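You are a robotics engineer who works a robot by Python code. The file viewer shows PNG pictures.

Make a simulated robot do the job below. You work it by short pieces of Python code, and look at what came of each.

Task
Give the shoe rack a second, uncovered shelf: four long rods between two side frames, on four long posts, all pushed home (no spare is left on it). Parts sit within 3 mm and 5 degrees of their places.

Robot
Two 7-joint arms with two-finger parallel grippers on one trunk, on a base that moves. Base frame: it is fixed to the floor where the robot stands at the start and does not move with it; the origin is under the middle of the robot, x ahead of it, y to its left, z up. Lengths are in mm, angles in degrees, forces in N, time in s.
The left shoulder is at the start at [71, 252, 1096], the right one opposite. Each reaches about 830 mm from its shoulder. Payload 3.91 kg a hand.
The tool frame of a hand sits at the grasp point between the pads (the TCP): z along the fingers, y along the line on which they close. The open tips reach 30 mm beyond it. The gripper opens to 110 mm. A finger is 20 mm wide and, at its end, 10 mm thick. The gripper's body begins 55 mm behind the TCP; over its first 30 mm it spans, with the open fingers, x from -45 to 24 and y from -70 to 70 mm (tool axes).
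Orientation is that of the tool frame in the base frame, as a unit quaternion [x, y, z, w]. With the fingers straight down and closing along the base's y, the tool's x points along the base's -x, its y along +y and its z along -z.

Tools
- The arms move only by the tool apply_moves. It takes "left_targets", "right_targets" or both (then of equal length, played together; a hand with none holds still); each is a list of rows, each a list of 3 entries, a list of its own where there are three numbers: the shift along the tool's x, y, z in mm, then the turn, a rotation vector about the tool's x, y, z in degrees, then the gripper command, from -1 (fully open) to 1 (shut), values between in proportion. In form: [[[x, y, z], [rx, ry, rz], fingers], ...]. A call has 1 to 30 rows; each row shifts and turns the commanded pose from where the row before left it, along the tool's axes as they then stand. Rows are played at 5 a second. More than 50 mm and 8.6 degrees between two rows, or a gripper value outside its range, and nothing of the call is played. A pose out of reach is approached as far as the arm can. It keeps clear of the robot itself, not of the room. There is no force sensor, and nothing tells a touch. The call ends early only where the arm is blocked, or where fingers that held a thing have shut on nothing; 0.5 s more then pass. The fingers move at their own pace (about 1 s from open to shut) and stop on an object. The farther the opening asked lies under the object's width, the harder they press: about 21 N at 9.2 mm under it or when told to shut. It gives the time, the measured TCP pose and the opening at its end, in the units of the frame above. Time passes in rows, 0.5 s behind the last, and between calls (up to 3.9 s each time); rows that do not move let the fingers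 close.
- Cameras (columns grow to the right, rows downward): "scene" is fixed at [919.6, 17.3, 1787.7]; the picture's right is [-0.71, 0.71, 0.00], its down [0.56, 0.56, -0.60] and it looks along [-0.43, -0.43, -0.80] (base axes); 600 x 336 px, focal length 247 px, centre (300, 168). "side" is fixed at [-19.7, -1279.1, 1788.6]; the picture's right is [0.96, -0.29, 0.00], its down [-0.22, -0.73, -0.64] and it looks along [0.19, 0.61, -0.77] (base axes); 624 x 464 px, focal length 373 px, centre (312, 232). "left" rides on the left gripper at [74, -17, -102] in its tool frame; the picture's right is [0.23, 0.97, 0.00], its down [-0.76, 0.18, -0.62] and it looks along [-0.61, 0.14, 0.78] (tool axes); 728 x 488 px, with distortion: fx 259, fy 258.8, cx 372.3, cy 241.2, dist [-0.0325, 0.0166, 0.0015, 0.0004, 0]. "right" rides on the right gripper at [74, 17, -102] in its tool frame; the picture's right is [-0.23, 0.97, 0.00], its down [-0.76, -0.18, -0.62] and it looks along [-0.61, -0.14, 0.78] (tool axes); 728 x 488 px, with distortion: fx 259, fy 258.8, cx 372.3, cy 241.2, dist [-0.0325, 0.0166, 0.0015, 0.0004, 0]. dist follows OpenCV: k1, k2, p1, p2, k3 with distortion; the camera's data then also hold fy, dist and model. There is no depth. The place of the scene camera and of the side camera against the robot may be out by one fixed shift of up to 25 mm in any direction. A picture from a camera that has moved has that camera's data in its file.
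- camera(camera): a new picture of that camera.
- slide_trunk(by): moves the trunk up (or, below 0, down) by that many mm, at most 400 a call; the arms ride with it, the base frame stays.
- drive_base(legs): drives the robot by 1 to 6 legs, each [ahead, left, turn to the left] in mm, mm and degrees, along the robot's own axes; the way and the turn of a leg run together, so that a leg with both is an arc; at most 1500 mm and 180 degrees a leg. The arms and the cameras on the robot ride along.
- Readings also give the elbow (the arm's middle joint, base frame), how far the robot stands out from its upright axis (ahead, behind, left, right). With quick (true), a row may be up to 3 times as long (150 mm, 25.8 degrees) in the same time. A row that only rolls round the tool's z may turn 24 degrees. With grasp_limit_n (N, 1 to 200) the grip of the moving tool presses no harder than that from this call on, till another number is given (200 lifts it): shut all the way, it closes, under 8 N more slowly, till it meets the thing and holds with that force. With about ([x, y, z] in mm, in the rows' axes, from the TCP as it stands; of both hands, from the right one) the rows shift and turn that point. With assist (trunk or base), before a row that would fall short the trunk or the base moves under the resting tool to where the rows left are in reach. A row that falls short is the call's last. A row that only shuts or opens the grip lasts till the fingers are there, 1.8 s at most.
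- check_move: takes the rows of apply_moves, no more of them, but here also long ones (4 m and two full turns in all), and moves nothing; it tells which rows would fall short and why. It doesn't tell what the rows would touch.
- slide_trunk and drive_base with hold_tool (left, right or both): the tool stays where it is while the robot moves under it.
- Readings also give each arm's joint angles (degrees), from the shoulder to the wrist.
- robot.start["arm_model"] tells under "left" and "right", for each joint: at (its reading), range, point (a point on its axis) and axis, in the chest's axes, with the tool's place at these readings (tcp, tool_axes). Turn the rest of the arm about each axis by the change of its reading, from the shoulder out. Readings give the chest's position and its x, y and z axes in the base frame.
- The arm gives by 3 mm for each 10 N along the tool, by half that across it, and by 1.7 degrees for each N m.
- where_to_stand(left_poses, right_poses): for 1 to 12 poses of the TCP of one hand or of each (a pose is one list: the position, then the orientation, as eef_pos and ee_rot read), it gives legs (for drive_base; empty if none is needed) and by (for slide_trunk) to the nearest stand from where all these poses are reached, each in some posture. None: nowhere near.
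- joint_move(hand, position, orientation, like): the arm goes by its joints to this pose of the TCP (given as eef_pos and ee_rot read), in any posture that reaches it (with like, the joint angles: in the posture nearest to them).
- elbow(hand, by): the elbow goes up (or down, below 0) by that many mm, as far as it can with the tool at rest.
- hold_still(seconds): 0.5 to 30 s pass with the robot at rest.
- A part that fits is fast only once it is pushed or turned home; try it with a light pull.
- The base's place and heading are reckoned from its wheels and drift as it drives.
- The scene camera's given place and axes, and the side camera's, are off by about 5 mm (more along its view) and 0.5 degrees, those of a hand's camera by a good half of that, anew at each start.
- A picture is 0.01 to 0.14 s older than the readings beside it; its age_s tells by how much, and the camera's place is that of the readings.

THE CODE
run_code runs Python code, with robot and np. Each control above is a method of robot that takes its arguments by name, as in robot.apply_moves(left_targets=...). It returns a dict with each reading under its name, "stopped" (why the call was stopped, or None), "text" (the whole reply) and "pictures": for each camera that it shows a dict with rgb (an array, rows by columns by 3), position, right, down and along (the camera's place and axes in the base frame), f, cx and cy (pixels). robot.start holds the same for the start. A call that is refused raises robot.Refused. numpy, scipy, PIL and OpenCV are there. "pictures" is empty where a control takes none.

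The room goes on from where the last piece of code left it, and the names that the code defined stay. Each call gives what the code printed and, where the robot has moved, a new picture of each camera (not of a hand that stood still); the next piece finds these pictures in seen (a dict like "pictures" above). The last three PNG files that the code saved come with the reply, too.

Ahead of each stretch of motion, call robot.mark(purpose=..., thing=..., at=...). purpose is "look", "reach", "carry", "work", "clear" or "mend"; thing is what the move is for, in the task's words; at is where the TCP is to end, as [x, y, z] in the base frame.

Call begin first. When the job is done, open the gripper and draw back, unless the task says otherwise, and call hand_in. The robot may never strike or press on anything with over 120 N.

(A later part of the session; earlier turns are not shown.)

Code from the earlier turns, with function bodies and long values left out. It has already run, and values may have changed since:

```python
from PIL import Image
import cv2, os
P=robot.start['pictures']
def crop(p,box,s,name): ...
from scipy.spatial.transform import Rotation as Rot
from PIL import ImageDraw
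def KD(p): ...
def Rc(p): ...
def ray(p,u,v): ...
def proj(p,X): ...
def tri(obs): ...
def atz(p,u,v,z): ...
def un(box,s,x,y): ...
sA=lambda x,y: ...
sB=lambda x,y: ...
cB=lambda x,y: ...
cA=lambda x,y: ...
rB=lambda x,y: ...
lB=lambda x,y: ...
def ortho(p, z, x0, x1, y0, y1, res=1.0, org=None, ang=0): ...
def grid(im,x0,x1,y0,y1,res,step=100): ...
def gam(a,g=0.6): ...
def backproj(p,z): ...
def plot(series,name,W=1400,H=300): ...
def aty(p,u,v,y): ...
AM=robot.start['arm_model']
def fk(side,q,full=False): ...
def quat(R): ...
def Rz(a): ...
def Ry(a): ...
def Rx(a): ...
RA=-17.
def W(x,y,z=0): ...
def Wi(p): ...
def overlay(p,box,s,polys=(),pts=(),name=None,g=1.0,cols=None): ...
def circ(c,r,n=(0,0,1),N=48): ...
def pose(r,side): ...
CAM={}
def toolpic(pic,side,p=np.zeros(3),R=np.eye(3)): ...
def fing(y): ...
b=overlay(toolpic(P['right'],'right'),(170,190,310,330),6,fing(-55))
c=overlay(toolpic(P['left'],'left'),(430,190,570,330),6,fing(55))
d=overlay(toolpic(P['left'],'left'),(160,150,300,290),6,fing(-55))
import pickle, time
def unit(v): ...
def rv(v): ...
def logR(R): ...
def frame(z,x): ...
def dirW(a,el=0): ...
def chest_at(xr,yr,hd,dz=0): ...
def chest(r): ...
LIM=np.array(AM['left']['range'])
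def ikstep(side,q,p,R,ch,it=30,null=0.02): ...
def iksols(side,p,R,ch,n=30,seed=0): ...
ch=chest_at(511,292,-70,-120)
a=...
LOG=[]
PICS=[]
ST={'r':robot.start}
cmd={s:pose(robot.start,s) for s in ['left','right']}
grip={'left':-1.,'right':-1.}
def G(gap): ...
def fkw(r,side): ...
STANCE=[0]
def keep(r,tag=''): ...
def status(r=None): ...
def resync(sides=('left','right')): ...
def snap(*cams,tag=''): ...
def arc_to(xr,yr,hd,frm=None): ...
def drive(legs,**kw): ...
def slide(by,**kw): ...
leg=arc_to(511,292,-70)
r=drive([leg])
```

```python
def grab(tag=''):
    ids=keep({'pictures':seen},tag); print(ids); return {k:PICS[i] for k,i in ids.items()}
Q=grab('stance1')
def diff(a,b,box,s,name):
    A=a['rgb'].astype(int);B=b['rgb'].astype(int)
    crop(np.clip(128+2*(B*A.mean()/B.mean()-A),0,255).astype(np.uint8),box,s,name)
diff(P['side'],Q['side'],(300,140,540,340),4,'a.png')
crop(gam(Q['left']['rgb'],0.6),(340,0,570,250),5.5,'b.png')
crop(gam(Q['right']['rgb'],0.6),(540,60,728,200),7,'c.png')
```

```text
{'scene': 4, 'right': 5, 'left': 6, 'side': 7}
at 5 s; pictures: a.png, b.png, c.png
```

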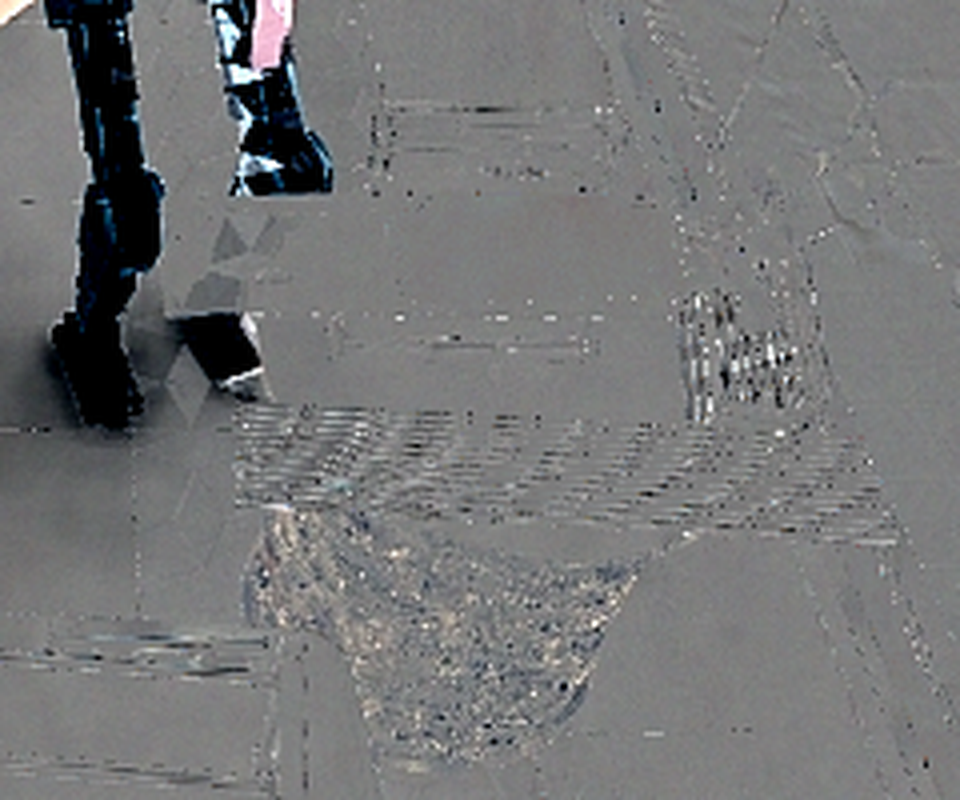

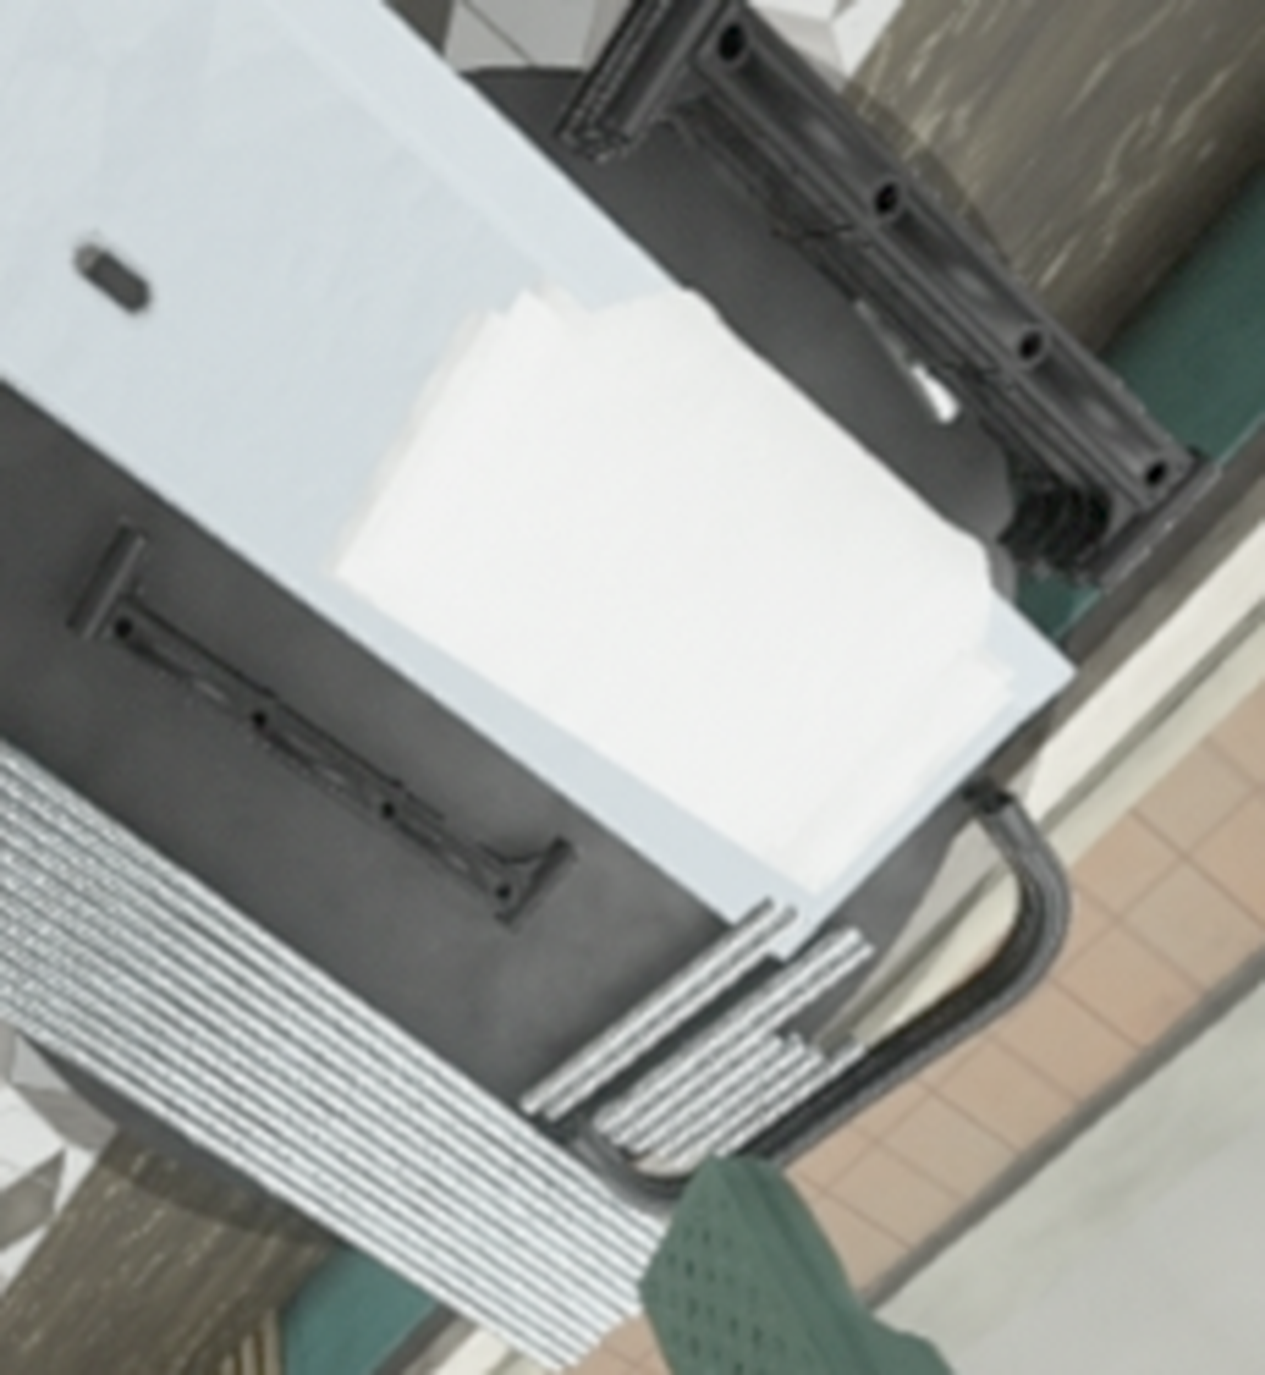

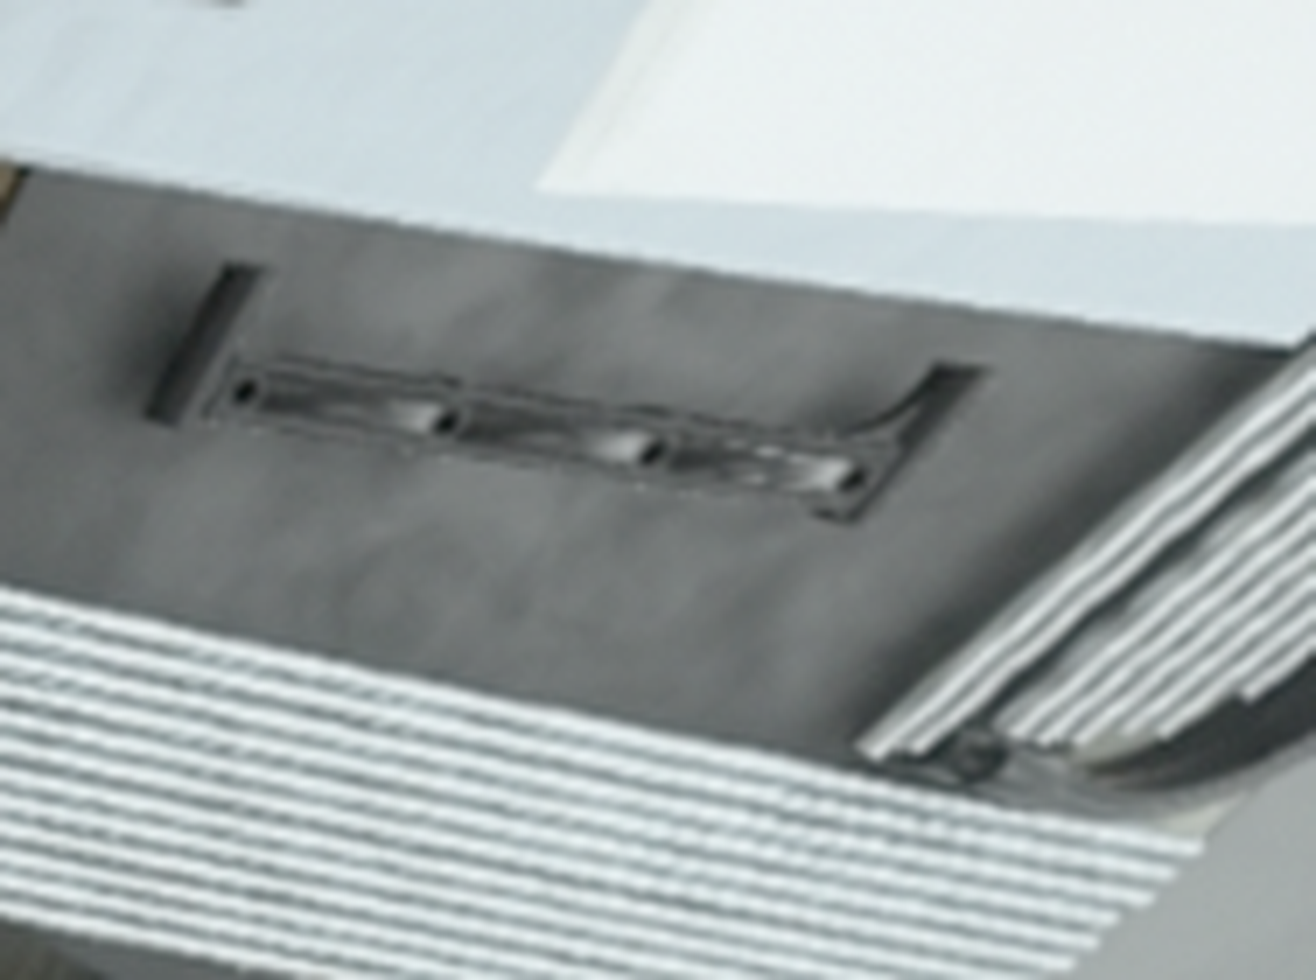

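```python
def traj(p0,R0,wps,v=220.,w=38.,nmin=2,blend=0.35,n=None):
    # wps: list of (p,R); smooth path with rounded corners, sampled at 5 Hz
    Ps=[np.array(p0,float)]+[np.array(a[0],float) for a in wps]; Rs=[R0]+[a[1] for a in wps]
    D=np.array([max(np.linalg.norm(Ps[i+1]-Ps[i])/v,np.linalg.norm(logR(Rs[i].T@Rs[i+1]))/w,1e-4) for i in range(len(wps))])
    T=np.r_[0,np.cumsum(D)]
    def lin(t):
        i=min(np.searchsorted(T,t,side='right')-1,len(D)-1); f=(t-T[i])/D[i]
        return Ps[i]+(Ps[i+1]-Ps[i])*f,Rs[i]@rv(logR(Rs[i].T@Rs[i+1])*f)
    def at(t):
        for i in range(1,len(D)):
            b=blend*min(D[i-1],D[i])
            if abs(t-T[i])<b:
                f=(t-T[i]+b)/(2*b); a,Ra=lin(T[i]-b+b*f); c,Rb=lin(T[i]+b*f)
                return a+(c-a)*f,Ra@rv(logR(Ra.T@Rb)*f)
        return lin(t)
    N=max(nmin,int(np.ceil(T[-1]*5+(1.0 if T[-1]>0.4 else 0)))) if n is None else n
    wt=np.ones(N)
    if N>=4: wt[0]=wt[-1]=0.5
    return [at(t) for t in np.cumsum(wt)/wt.sum()*T[-1]]
def torows(p,R,poses,gs):
    rows=[]
    for (q,S),g in zip(poses,gs):
        rows.append([(R.T@(q-p)).tolist(),logR(R.T@S).tolist(),float(g)]); p,R=q,S
    return rows
def plan(left=None,right=None,gl=None,gr=None,**kw):
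    wp={s:w for s,w in [('left',left),('right',right)] if w is not None}
    gg={'left':gl,'right':gr}
    for s in gg:
        if gg[s] is not None and s not in wp: wp[s]=[cmd[s]]
    n=kw.pop('n',None) or max(len(traj(*cmd[s],wp[s],**kw)) for s in wp)
    out={}
    for s in wp:
        ps=traj(*cmd[s],wp[s],n=n,**kw); g=grip[s] if gg[s] is None else gg[s]
        gs=[g(i/max(1,n-1)) for i in range(n)] if callable(g) else [g]*n
        out[s]=(ps,torows(*cmd[s],ps,gs))
    return out
def check(pl,sim=True):
    kw={}
    for s,(ps,rows) in pl.items():
        idx=np.unique(np.linspace(0,len(ps)-1,min(30,len(ps))).round().astype(int))
        kw[s+'_targets']=torows(*cmd[s],[ps[i] for i in idx],[rows[i][2] for i in idx])
        if sim:
            q=np.array(ST['r'][s+'_joint angles'],float); ch=chest(ST['r'])
            for i,(p,R) in enumerate(ps):
                q,e,el=ikstep(s,q,p,R,ch)
                if i==len(ps)-1 or i%max(1,len(ps)//4)==0 or e>2: print('   sim',s,i,np.round(Wi(p)),'q',np.round(q),'err',round(e,1),'elbow',np.round(Wi(el)))
    t=robot.check_move(**kw)['text']; print('check:',len(ps),'rows;',t); return t.startswith('every row')
def run(pl,quiet=False,**kw):
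    n=len(next(iter(pl.values()))[0]); k=int(np.ceil(n/30)); cuts=np.linspace(0,n,k+1).round().astype(int)
    for a,b in zip(cuts[:-1],cuts[1:]):
        r=robot.apply_moves(**{s+'_targets':pl[s][1][a:b] for s in pl},**kw)
        for s in pl: cmd[s]=pl[s][0][b-1]; grip[s]=pl[s][1][b-1][2]
        ids=keep(r,'move')
        extra=[l for l in r['text'].split('\n') if l.split(':')[0] not in robot.start]
        if extra: print('NOTE',extra)
        if r['stopped'] or any('short' in l for l in extra): status(); raise RuntimeError('move stopped')
    if not quiet: status()
    return r
robot.mark(purpose='reach',thing='long post',at=W(1013,-225,600).tolist())
slide(-120)
Rp=frame(dirW(-101.5,-80),dirW(-101.5))
pl=plan(left=[(W(960,-170,790),Rp)],gl=G(30))
check(pl)
```

```text
t 7.3 stopped: None | base [500.  279.5] -69.4 chest [524.8 209.6 993. ] trunk [-241.0, 274.0]
  left room [ 636.3 -135.9 1086.5] off cmd [0. 0. 0.] [0.0, 0.0, 0.0] gap 110.0 q [152   5 -70  79 -65 115 -96] elbow [ 870.    7. 1133.]
  right room [ 146.6 -205.  1059. ] off cmd [0. 0. 0.] [0.0, 0.0, 0.0] gap 110.1 q [  61  111    8  105  120 -115   19] elbow [  -2.   25. 1103.]
   sim left 0 [ 644. -137. 1079.] q [152.   7. -70.  81. -65. 114. -92.] err 0.0 elbow [ 881.    7. 1131.]
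   sim left 5 [ 725. -145. 1005.] q [144.  22. -74.  95. -70. 106. -61.] err 0.0 elbow [ 966.   33. 1081.]
   sim left 10 [ 806. -154.  931.] q [137.  36. -80. 102. -77.  97. -34.] err 0.0 elbow [1026.   79. 1038.]
   sim left 15 [ 887. -162.  857.] q [131.  46. -84. 103. -86.  89.  -8.] err 0.0 elbow [1061.  125. 1001.]
   sim left 20 [ 960. -170.  790.] q [124.  52. -87.  98. -94.  81.  15.] err 0.0 elbow [1074.  152.  972.]
check: 21 rows; every row is in reach
at 7 s; pictures: scene, right, left, side
```

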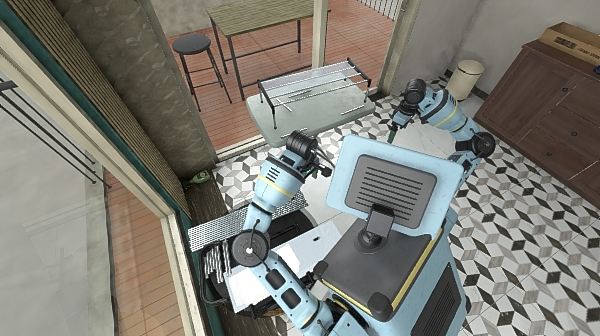

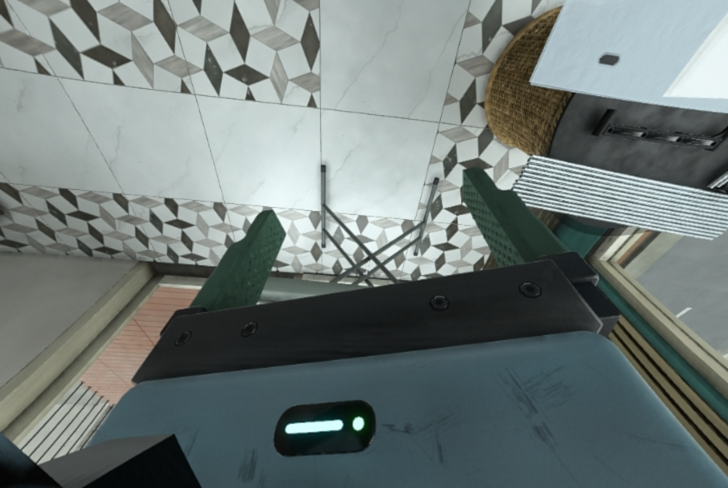

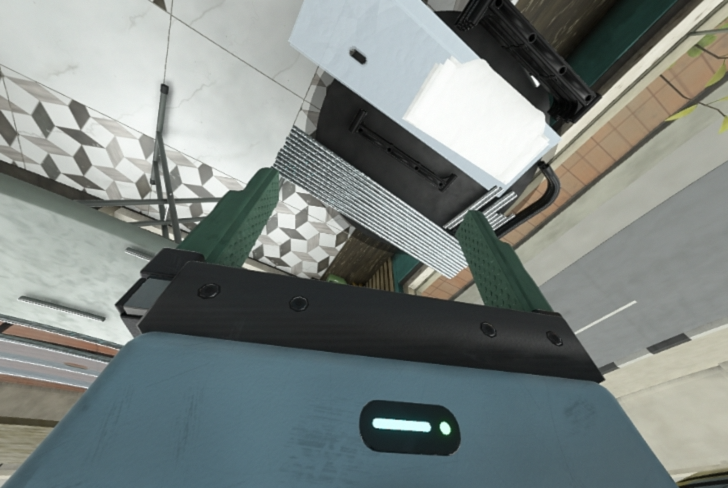

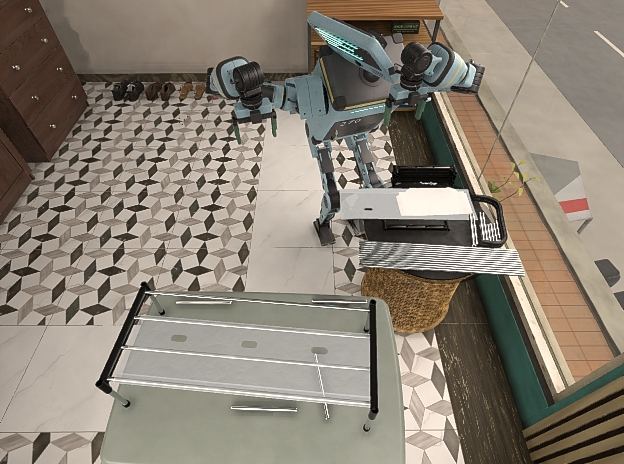

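```python
Q=grab('lowered'); print(ST['r']['chest axes'])
pl=plan(left=[(W(975,-205,780),Rp)],gl=G(40))
if check(pl): r=run(pl)
```

```text
{'scene': 8, 'right': 9, 'left': 10, 'side': 11}
[[0.0472, -0.8002, -0.5978], [0.9983, 0.0589, 0.0], [0.0353, -0.5968, 0.8016]]
   sim left 0 [ 645. -138. 1079.] q [152.   7. -70.  81. -65. 114. -92.] err 0.0 elbow [ 881.    7. 1131.]
   sim left 5 [ 729. -155. 1002.] q [143.  22. -75.  93. -71. 106. -62.] err 0.0 elbow [ 964.   31. 1079.]
   sim left 10 [ 814. -172.  926.] q [136.  35. -80.  98. -79.  97. -37.] err 0.0 elbow [1021.   73. 1035.]
   sim left 15 [ 899. -189.  849.] q [130.  43. -85.  96. -87.  88. -13.] err 0.0 elbow [1052.  109.  997.]
   sim left 20 [ 975. -205.  780.] q [123.  47. -87.  88. -94.  80.   9.] err 0.0 elbow [1061.  126.  967.]
check: 21 rows; every row is in reach
NOTE ["left joints allow a turn about the tool's z of: [180.0, -160.0]"]
t 12.0 stopped: None | base [500.1 279.4] -69.4 chest [524.3 210.  994.6] trunk [-241.0, 274.0]
  left room [ 977.6 -204.3  780.5] off cmd [2.6 0.7 0.5] [-0.12, 0.07, 0.23] gap 39.8 q [129  46 -96  87 -90  76   9] elbow [1057.  125.  988.]
  right room [ 145.9 -204.6 1057.6] off cmd [-0.7  0.4 -1.4] [0.0, 0.0, 0.0] gap 110.1 q [  61  110    8  105  120 -115   19] elbow [  -7.   19. 1100.]
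at 12 s; pictures: scene, left, side
```

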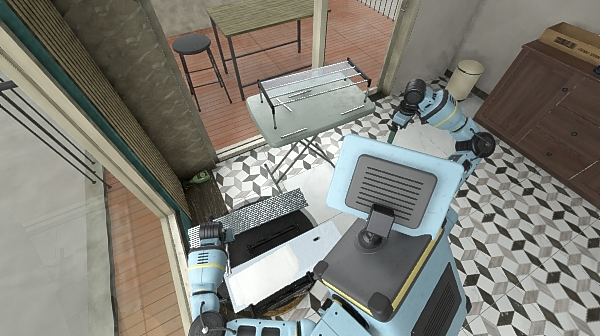

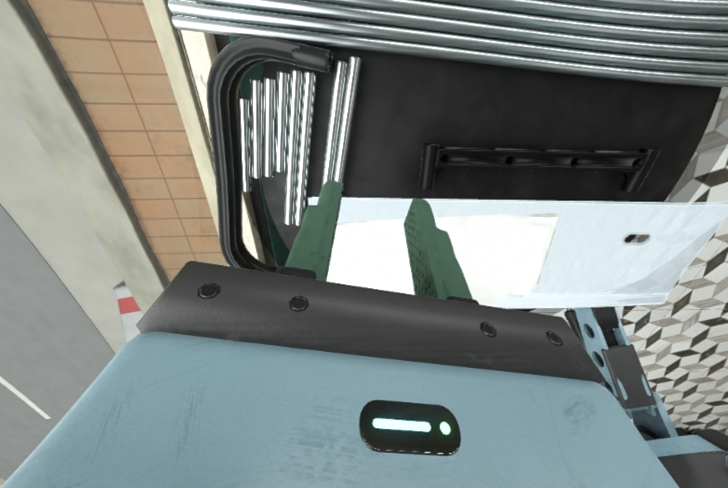

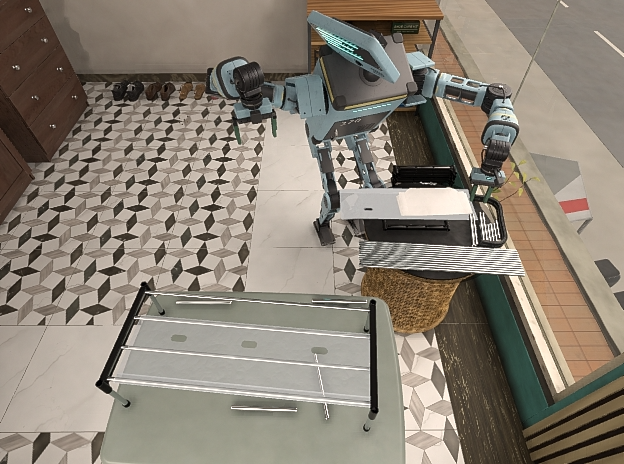

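```python
print([(p['id'],p['cam'],p['tag']) for p in PICS[12:]])
a,b=snap('left','left')
for p in [PICS[-4],PICS[-3],a,b,seen['left']]: print(p.get('cam'),p['position'],p['right']*1000,p['age_s'])
print(np.abs(a['rgb'].astype(int)-b['rgb']).mean())
print(ST['r']['text'])
crop(gam(a['rgb'],0.7),(200,20,420,250),5.5,'a.png')
crop(gam(a['rgb'],0.45),(410,120,670,210),6,'b.png')
for L in LOG:
    for s in cmd: print(s,pose(L,s)[0]-fkw(L,s)[0],np.round(logR(pose(L,s)[1]@fkw(L,s)[1].T),2).tolist(),end='  ')
    print()
```

```text
[]
pics [('left', 12), ('left', 13)]
left [ 548.  -249.  1191.2] [959.1 283.    5.5] 0.125
side [  -19.8 -1278.9  1788.6] [ 957.4 -288.6    0. ] 0.125
left [ 863.9 -539.2  894. ] [-963.1  266.    40.1] 0.128
left [ 863.9 -539.2  894. ] [-963.1  266.    40.1] 0.128
None [ 863.9 -539.2  894. ] [-963.1  266.    40.1] 0.128
0.8069097910286435
clock: 12.0
left_eef_pos: [875.2, -481.2, 780.5]
left_ee_rot: [-0.511, 0.855, -0.045, -0.076]
left_finger_gap: 39.8
left_joint angles: [128.9, 46.5, -95.9, 87.0, -89.8, 75.8, 8.9]
left_elbow: [1047.2, -189.1, 987.7]
right_eef_pos: [79.7, -238.3, 1057.6]
right_ee_rot: [0.686, 0.727, 0.001, 0.0]
right_finger_gap: 110.1
right_joint angles: [61.3, 110.5, 7.9, 105.4, 119.7, -115.4, 19.0]
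right_elbow: [-1.0, 20.6, 1100.4]
left joints allow a turn about the tool's z of: [180.0, -160.0]
trunk travel left (down, up): [-241.0, 274.0]
robot x, y, heading: [559.9, 121.0, -86.4]
stands out: [701.0, 322.0, 543.0, 635.0]
chest position: [562.8, 47.5, 994.6]
chest axes: [[0.0473, -0.8004, -0.5976], [0.9983, 0.059, 0.0001], [0.0352, -0.5966, 0.8018]]
left [0.5 0.4 0.9] [-0.02, -0.13, 0.05]  right [ 1.  -0.4 -0.2] [-0.03, -0.01, 0.0]  
left [-0.1 -0.6  0.6] [-0.09, -0.04, 0.07]  right [ 1.2  0.5 -1. ] [-0.0, 0.06, 0.02]  
left [-0.3  2.8  0.1] [-0.02, -0.03, 0.05]  right [-0.7  0.5  0.6] [-0.14, -0.05, -0.13]  
left [0.9 1.9 0. ] [-0.02, 0.05, 0.05]  right [-0.7  0.7 -1.1] [-0.12, -0.1, -0.12]
at 12 s; pictures: a.png, b.png
```

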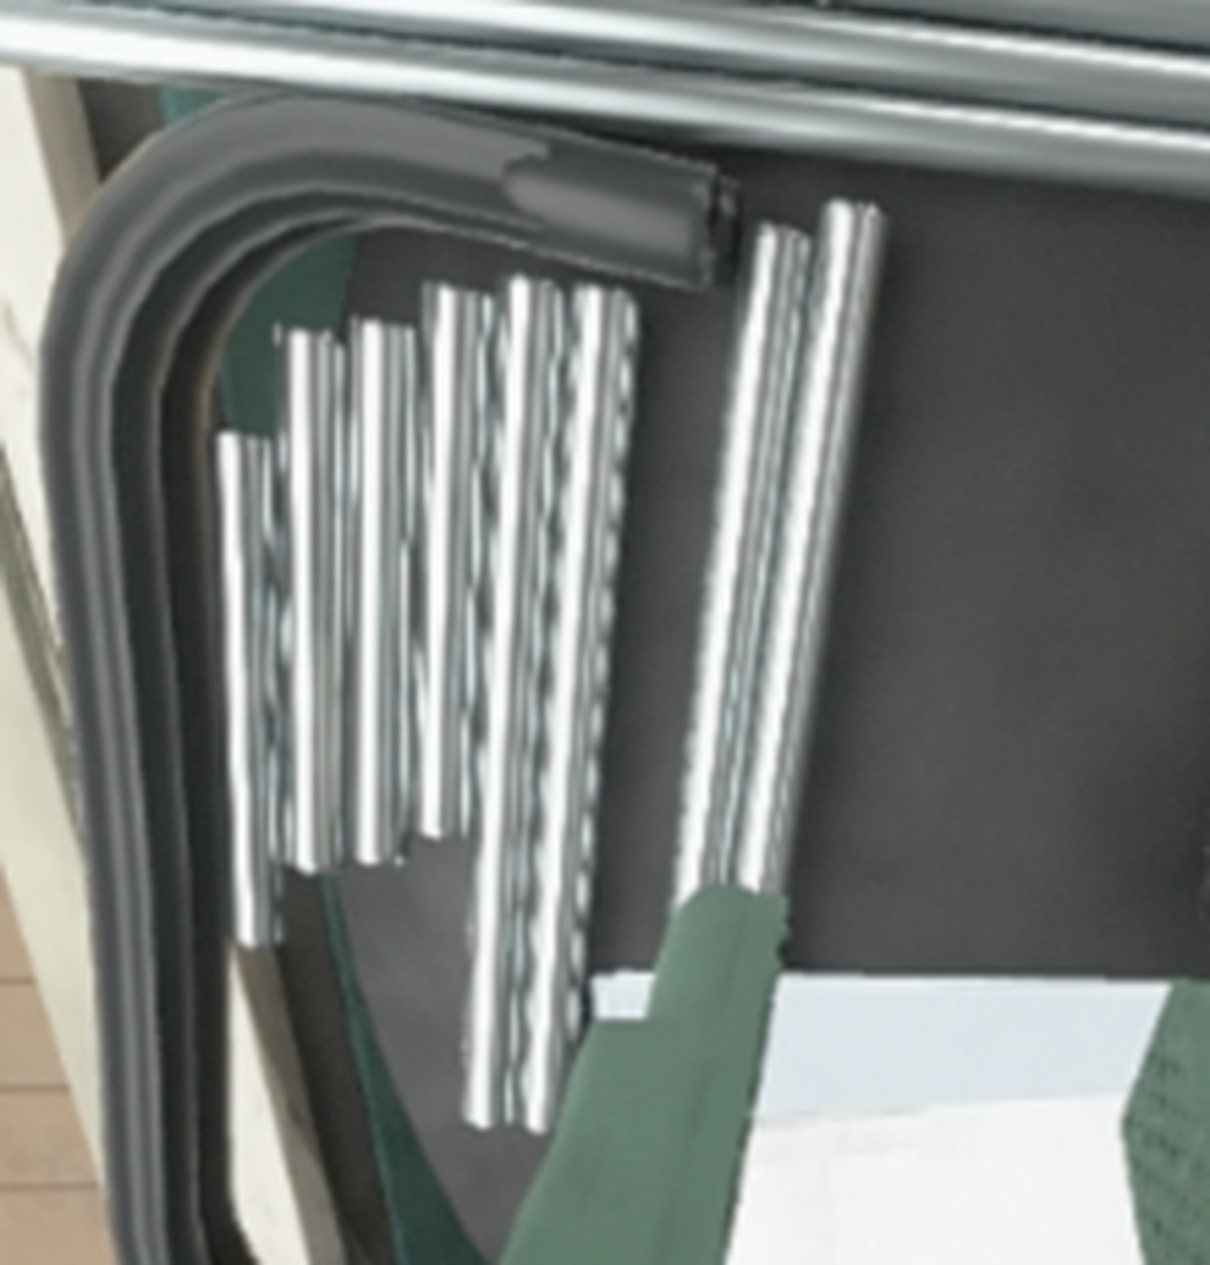

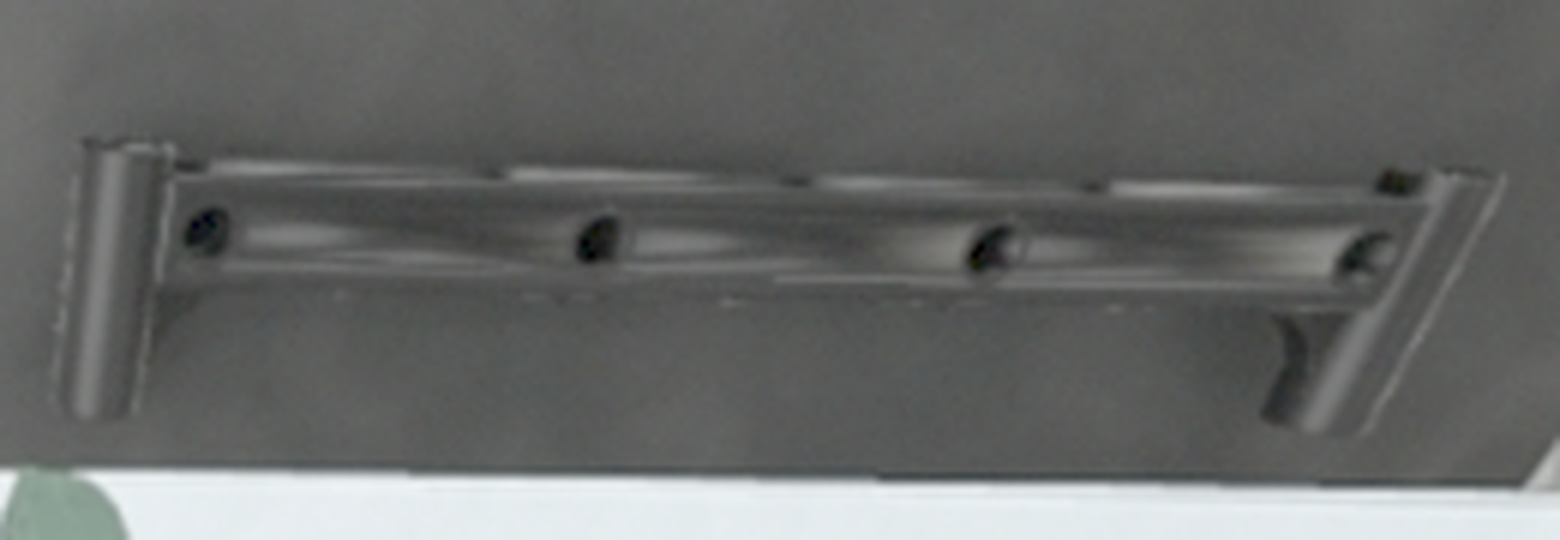

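```python
from scipy.sparse import lil_matrix
NOM={s:(CAM[s][0].copy(),CAM[s][1].copy()) for s in CAM}
def fused(L,side,pic=None):
    ps=[pose(L,side),fkw(L,side)]; w=[1,0.6]
    if pic is not None:
        R=Rc(pic)@NOM[side][1].T; ps.append((pic['position']-R@NOM[side][0],R)); w.append(1)
    w=np.array(w)/sum(w)
    return sum(a*p for a,(p,R) in zip(w,ps)),Rot.from_matrix([R for p,R in ps]).mean(weights=w).as_matrix()
def prior(p):
    if 'prior' not in p: p['prior']=fused(LOG[p['log']],p['cam'],p)
    return p['prior']
PAR={'he_left':np.zeros(6),'he_right':np.zeros(6),'scene':np.zeros(6),'side':np.zeros(6),'tipz':np.zeros(1),'floor':np.zeros(1)}
STC={}
def stanceT(k,par=None):
    par=par or PAR; v=par.get(('st',k),np.zeros(3)); c=STC.get(k,np.zeros(3)); R=rv([0,0,v[2]])
    return c+np.array([v[0],v[1],0])-R@c,R
def toolpose(p,par=None):
    par=par or PAR; t,R=prior(p); d=par.get(('pic',p['cam'],p['log']),np.zeros(6))
    STC.setdefault(p['stance'],np.array([*LOG[p['log']]['robot x, y, heading'][:2],0.]))
    ts,Rs=stanceT(p['stance'],par); return ts+Rs@(t+d[:3]),Rs@rv(d[3:])@R
def handeye(s,par=None):
    h=(par or PAR)['he_'+s]; return NOM[s][0]+h[:3],rv(h[3:])@NOM[s][1]
def cal(p,par=None):
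    par=par or PAR
    if isinstance(p,(int,np.integer)): p=PICS[p]
    q=dict(p); c=p['cam']
    if c in NOM:
        t,R=toolpose(p,par); a,M=handeye(c,par); q['position']=t+R@a; M=R@M
    else:
        q['position']=P[c]['position']+par[c][:3]; M=rv(par[c][3:])@Rc(P[c])
    q['right'],q['down'],q['along']=M.T; return q
def intool(p,par=None):
    if isinstance(p,(int,np.integer)): p=PICS[p]
    q=dict(p); a,M=handeye(p['cam'],par); q['position']=a; q['right'],q['down'],q['along']=M.T; return q
def handmask(p):
    m=np.full(p['rgb'].shape[:2],255,np.uint8)
    if p['cam'] in NOM:
        poly=np.array([[0,488],[0,470],[110,340],[105,290],[160,240],[570,305],[610,370],[690,488]]) if p['cam']=='left' else np.array([[0,488],[0,420],[90,420],[125,375],[170,302],[580,245],[628,305],[625,335],[728,450],[728,488]])
        cv2.fillPoly(m,[poly.astype(np.int32)],0); g=LOG[p['log']][p['cam']+'_finger_gap']/2
        for sg in (1,-1):
            X=[[x,sg*(g+y),z] for x in(-13,13) for y,z in[(-3,33),(14,33),(-3,-50),(26,-50),(22,5)]]
            cv2.fillConvexPoly(m,cv2.convexHull(proj(intool(p),X).astype(np.int32)),0)
    return m
def match_plane(ids,z,reg,res,half=9,srch=8,thr=0.85,nf=250,blur=1.0,occl=None):
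    x0,x1,y0,y1=reg; O={};M={};C={i:cal(i) for i in ids}
    for i in ids:
        q=dict(C[i]); q['rgb']=gam(q['rgb'],0.8).mean(2).astype(np.float32)
        o=ortho(q,z,x0,x1,y0,y1,res/2); O[i]=cv2.GaussianBlur(o,(0,0),2*blur)[::2,::2].copy()
        mk=handmask(PICS[i])
        if occl:
            for X in occl:
                Xc=(np.array(X)-q['position'])@Rc(q); ok=Xc[:,2]>0.35*np.linalg.norm(Xc,axis=1)
                if ok.sum()>2: cv2.fillConvexPoly(mk,cv2.convexHull(proj(q,np.array(X)[ok]).astype(np.int32)),0)
        q['rgb']=mk; M[i]=cv2.erode((ortho(q,z,x0,x1,y0,y1,res/2)[::2,::2]>250).astype(np.uint8),np.ones((2*half+3,)*2,np.uint8),borderValue=0)
    H,Wd=O[ids[0]].shape; used=np.ones((H,Wd),np.uint8); b=half+srch+1; used[:b]=0;used[-b:]=0;used[:,:b]=0;used[:,-b:]=0; tracks=[]
    for i in ids:
        F=cv2.goodFeaturesToTrack(O[i],nf,0.03,half*1.3,mask=M[i]&used,blockSize=7)
        if F is None: continue
        for u,v in F[:,0].astype(int):
            T=O[i][v-half:v+half+1,u-half:u+half+1]; obs=[(i,u,v)]
            for j in ids:
                if j==i or not M[j][v,u]: continue
                c=cv2.matchTemplate(O[j][v-half-srch:v+half+srch+1,u-half-srch:u+half+srch+1],T,cv2.TM_CCOEFF_NORMED)
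                _,mx,_,(a,e)=cv2.minMaxLoc(c)
                if mx<thr or a in(0,2*srch) or e in(0,2*srch): continue
                g=np.array([c[e,a+1]-c[e,a-1],c[e+1,a]-c[e-1,a]])/2; hxy=(c[e+1,a+1]+c[e-1,a-1]-c[e+1,a-1]-c[e-1,a+1])/4
                Hs=np.array([[c[e,a+1]+c[e,a-1]-2*mx,hxy],[hxy,c[e+1,a]+c[e-1,a]-2*mx]]); ev=np.linalg.eigvalsh(-Hs)
                if ev[0]<0.12*ev[1]: continue
                d=-np.linalg.solve(Hs,g); obs.append((j,u+a-srch+d[0],v+e-srch+d[1]))
            if len(obs)>1:
                cv2.circle(used,(int(u),int(v)),half,0,-1)
                tracks.append(dict(X=np.array([x0+u*res,y1-v*res,z],float),floor=(z==0),sig=0.25,obs=[(j,*proj(C[j],[x0+uu*res,y1-vv*res,z])[0]) for j,uu,vv in obs]))
    return tracks
FING=[(1,[10,-55],*un((170,190),6,619,117)),(1,[-10,-55],*un((170,190),6,700,270)),(1,[10,55],*un((440,150),6,977-840,119)),(1,[-10,55],*un((440,150),6,980-840,305)),
      (2,[10,-55],*un((160,150),6,714,963-840)),(2,[-10,-55],*un((160,150),6,714,1141-840)),(2,[10,55],*un((430,190),6,1071-840,957-840)),(2,[-10,55],*un((430,190),6,992-840,1108-840))]
def BA(tracks,free=None,it=6,verbose=True):
    ids=sorted({o[0] for t in tracks for o in t['obs']}); keys={}
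    def dep(i):
        p=PICS[i]; c=p['cam']
        return [c] if c not in NOM else ['he_'+c,('pic',c,p['log']),('st',p['stance'])]
    def sig(k):
        if k in('scene','side'): return np.array([20,20,20,.7,.7,.7])
        if k=='tipz': return np.array([1.0])
        if k=='floor': return np.array([1.0])
        if k[0]=='pic': return np.array([.5,.5,.5,.06,.06,.06])
        if k[0]=='st': return np.array([.01,.01,.001]) if k[1]==0 else np.array([30,30,2.])
        return np.array([3,3,3,.35,.35,.35])
    n=0
    for k in ['he_left','he_right','tipz','floor']+[k for i in ids for k in dep(i)]:
        if k not in keys and (free is None or free(k)):
            PAR.setdefault(k,np.zeros(len(sig(k)))); keys[k]=np.arange(n,n+len(PAR[k])); n+=len(PAR[k])
    by={i:[(ti,o[1],o[2],t['sig']) for ti,t in enumerate(tracks) for o in t['obs'] if o[0]==i] for i in ids}
    by={i:np.array(v) for i,v in by.items()}; X=np.array([t['X'] for t in tracks]); m=len(X); fl=np.array([t['floor'] for t in tracks])
    def fres(par): return np.concatenate([(proj(intool(i,par),[*xy,30+par['tipz'][0]])[0]-[u,v])/0.6 for i,xy,u,v in FING])
    for k_ in range(it):
        A=np.zeros((n,n));g=np.zeros(n);B=np.zeros((m,n,3));D=np.tile(np.eye(3)*1e-5,(m,1,1));h=np.zeros((m,3)); st={}
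        for i in ids:
            ti=by[i][:,0].astype(int); c=cal(i); u0=proj(c,X[ti]); r=u0-by[i][:,1:3]; e=np.linalg.norm(r,axis=1); st[i]=(len(e),round(float(np.median(e)),2))
            s=by[i][:,3]; w=1/s**2/(1+(e/(s*2*max(1,8/2**k_ if it>4 else 1)))**2)
            Jx=np.stack([(proj(c,X[ti]+0.01*np.eye(3)[a])-u0)/0.01 for a in range(3)],2); cols=[];Jc=[]
            for k in dep(i):
                if k not in keys: continue
                for a in range(len(PAR[k])):
                    par=dict(PAR); par[k]=PAR[k].copy(); par[k][a]+=1e-3; Jc.append((proj(cal(i,par),X[ti])-u0)/1e-3); cols.append(keys[k][a])
            D[ti]+=np.einsum('n,nia,nib->nab',w,Jx,Jx); h[ti]+=np.einsum('n,nia,ni->na',w,Jx,r)
            if cols:
                Jc=np.stack(Jc,2); A[np.ix_(cols,cols)]+=np.einsum('n,nia,nib->ab',w,Jc,Jc); g[cols]+=np.einsum('n,nia,ni->a',w,Jc,r)
                B[np.ix_(ti,cols)]+=np.einsum('n,nia,nib->nab',w,Jc,Jx)
        wz=4.; D[fl,2,2]+=wz; h[fl,2]+=wz*(X[fl,2]-PAR['floor'][0])
        if 'floor' in keys:
            f=keys['floor'][0]; A[f,f]+=wz*fl.sum(); g[f]-=wz*(X[fl,2]-PAR['floor'][0]).sum(); B[fl,f,2]-=wz
        r0=fres(PAR); J=np.zeros((len(r0),n))
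        for k in ['he_left','he_right','tipz']:
            if k in keys:
                for a in range(len(PAR[k])):
                    par=dict(PAR); par[k]=PAR[k].copy(); par[k][a]+=1e-3; J[:,keys[k][a]]=(fres(par)-r0)/1e-3
        A+=J.T@J; g+=J.T@r0
        for k,ix in keys.items(): A[ix,ix]+=1/sig(k)**2; g[ix]+=PAR[k]/sig(k)**2
        Di=np.linalg.inv(D); BD=B@Di; S=A-BD.transpose(1,0,2).reshape(n,-1)@B.transpose(1,0,2).reshape(n,-1).T
        d=-np.linalg.solve(S,g-np.einsum('mna,ma->n',BD,h))
        for k,ix in keys.items(): PAR[k]=PAR[k]+d[ix]
        X=X-np.clip(np.einsum('mab,mb->ma',Di,h+np.einsum('mna,n->ma',B,d)),-40,40)
    for t,x in zip(tracks,X): t['X']=x
    sd=np.sqrt(np.diag(np.linalg.inv(S)))
    if verbose:
        print(st,'finger rms',round(float(np.sqrt((r0**2).mean())*0.6),2))
        for k,ix in keys.items():
            if k[0]!='pic' or verbose>1: print(k,np.round(PAR[k],2).tolist(),'+-',np.round(sd[ix],2).tolist())
def boxpts(x0,x1,y0,y1,zs): return [W(x,y,z) for x in np.linspace(x0,x1,12) for y in np.linspace(y0,y1,12) for z in zs]
OCC=[np.vstack([circ(W(838,-175,570),305),circ(W(838,-175,0),250)]),boxpts(460,1160,-460,45,[578]),boxpts(-190,620,-1120,-595,[720,760])]
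ids=[1,2,5,6,9,10,12,3,0]
t0=time.time(); TF=match_plane(ids,0,(-1400,1300,-1300,1200),5,srch=9); print(len(TF),time.time()-t0)
BA(TF)
TF=match_plane(ids,0,(-1400,1300,-1300,1200),5,srch=3,thr=0.9); print(len(TF))
BA(TF,verbose=2)
```

```text
346 2.369652032852173
{0: (163, 0.11), 1: (108, 0.07), 2: (73, 0.05), 3: (159, 0.06), 5: (130, 0.08), 6: (63, 0.1), 9: (123, 0.08), 10: (49, 0.08), 12: (34, 0.06)} finger rms 0.52
he_left [2.04, -1.85, -0.16, -0.1, -0.19, 0.17] +- [0.29, 0.24, 0.89, 0.04, 0.05, 0.09]
he_right [0.81, 3.61, 0.55, -0.02, -0.06, -0.2] +- [0.29, 0.25, 0.9, 0.05, 0.06, 0.09]
tipz [-0.28] +- [0.84]
floor [-0.29] +- [0.91]
scene [-10.93, -4.62, 7.08, 0.02, -0.58, 0.1] +- [2.41, 2.16, 2.13, 0.05, 0.06, 0.1]
('st', 0) [0.0, 0.0, 0.0] +- [0.01, 0.01, 0.0]
side [-14.37, -10.77, -4.49, 0.17, 0.15, -0.05] +- [2.67, 1.8, 2.04, 0.04, 0.05, 0.1]
('st', 1) [11.71, 2.12, -0.72] +- [1.57, 1.16, 0.06]
289
{0: (131, 0.06), 1: (94, 0.05), 2: (58, 0.04), 3: (122, 0.05), 5: (118, 0.06), 6: (51, 0.08), 9: (107, 0.06), 10: (39, 0.06), 12: (25, 0.06)} finger rms 0.52
he_left [1.96, -1.9, -0.13, -0.1, -0.16, 0.15] +- [0.29, 0.24, 0.9, 0.04, 0.05, 0.09]
he_right [0.79, 3.57, 0.54, -0.01, -0.04, -0.24] +- [0.29, 0.26, 0.91, 0.05, 0.06, 0.1]
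tipz [-0.24] +- [0.85]
floor [-0.25] +- [0.92]
scene [-12.98, -4.51, 6.86, 0.02, -0.6, 0.14] +- [2.51, 2.3, 2.26, 0.05, 0.07, 0.1]
('pic', 'right', 0) [0.09, 0.17, -0.04, 0.01, -0.01, 0.0] +- [0.48, 0.47, 0.43, 0.04, 0.05, 0.05]
('st', 0) [0.0, 0.0, 0.0] +- [0.01, 0.01, 0.0]
('pic', 'left', 0) [-0.07, -0.16, 0.06, -0.04, 0.01, -0.0] +- [0.48, 0.47, 0.46, 0.04, 0.05, 0.05]
side [-15.09, -9.61, -3.46, 0.13, 0.14, -0.03] +- [2.7, 1.89, 2.1, 0.04, 0.05, 0.1]
('pic', 'right', 1) [-0.02, 0.03, 0.05, -0.04, -0.02, -0.0] +- [0.43, 0.44, 0.39, 0.04, 0.04, 0.04]
('st', 1) [11.49, 1.36, -0.75] +- [1.6, 1.26, 0.06]
('pic', 'left', 1) [0.03, 0.07, 0.06, -0.0, 0.01, -0.01] +- [0.46, 0.48, 0.46, 0.04, 0.04, 0.04]
('pic', 'right', 2) [-0.08, -0.05, -0.16, 0.05, 0.04, 0.01] +- [0.42, 0.44, 0.38, 0.04, 0.04, 0.04]
('pic', 'left', 2) [0.17, -0.03, -0.02, 0.01, -0.0, -0.03] +- [0.46, 0.47, 0.46, 0.04, 0.04, 0.04]
('pic', 'left', 3) [-0.1, -0.02, 0.12, 0.04, 0.04, 0.03] +- [0.49, 0.49, 0.49, 0.05, 0.05, 0.04]
at 12 s; pictures: none, as the robot has not moved
```

```python
ids=[12,10,6,9,5,2,1]
TT=match_plane(ids,578,(380,1100,-780,-80),1.5,half=9,srch=4,thr=0.88,blur=1.2); print(len(TT))
BA(TF+TT)
def orthoW(p,z,x0,x1,y0,y1,res,g=0.6,step=50):
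    return grid(gam(ortho(p,z,x0,x1,y0,y1,res,org=(0,0),ang=RA),g),x0,x1,y0,y1,res,step)
im=Image.fromarray(orthoW(cal(6),578,430,1180,-470,130,0.55)); d=ImageDraw.Draw(im)
for t in TT:
    if len(t['obs'])>=3:
        x=Wi(t['X']); u,v=(x[0]-430)/0.55,(130-x[1])/0.55; d.ellipse([u-2,v-2,u+2,v+2],fill='yellow'); d.text((u+3,v),'%.1f(%d)'%(x[2],len(t['obs'])),fill=(255,0,255))
im.save('a.png')
ims=[orthoW(cal(i),578,900,1160,-340,-100,0.55) for i in [12,6,10,5,2,1]]
Image.fromarray(np.vstack([np.hstack(ims[:3]),np.hstack(ims[3:])])).save('b.png')
```

```text
69
{0: (131, 0.07), 1: (108, 0.06), 2: (75, 0.05), 3: (122, 0.05), 5: (145, 0.07), 6: (96, 0.1), 9: (126, 0.07), 10: (72, 0.07), 12: (33, 0.06)} finger rms 0.54
he_left [2.13, -2.09, -0.04, -0.12, -0.16, 0.12] +- [0.25, 0.21, 0.88, 0.04, 0.04, 0.06]
he_right [0.77, 3.52, 0.8, -0.03, -0.04, -0.27] +- [0.27, 0.23, 0.88, 0.04, 0.04, 0.06]
tipz [0.02] +- [0.82]
floor [-0.1] +- [0.91]
scene [-14.05, -3.66, 6.01, 0.02, -0.6, 0.17] +- [2.17, 2.12, 2.19, 0.05, 0.07, 0.07]
('st', 0) [0.0, 0.0, 0.0] +- [0.01, 0.01, 0.0]
side [-15.87, -8.88, -3.89, 0.13, 0.12, -0.01] +- [2.17, 1.71, 1.97, 0.04, 0.04, 0.07]
('st', 1) [10.5, 1.88, -0.75] +- [0.86, 0.65, 0.05]
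at 12 s; pictures: a.png, b.png
```

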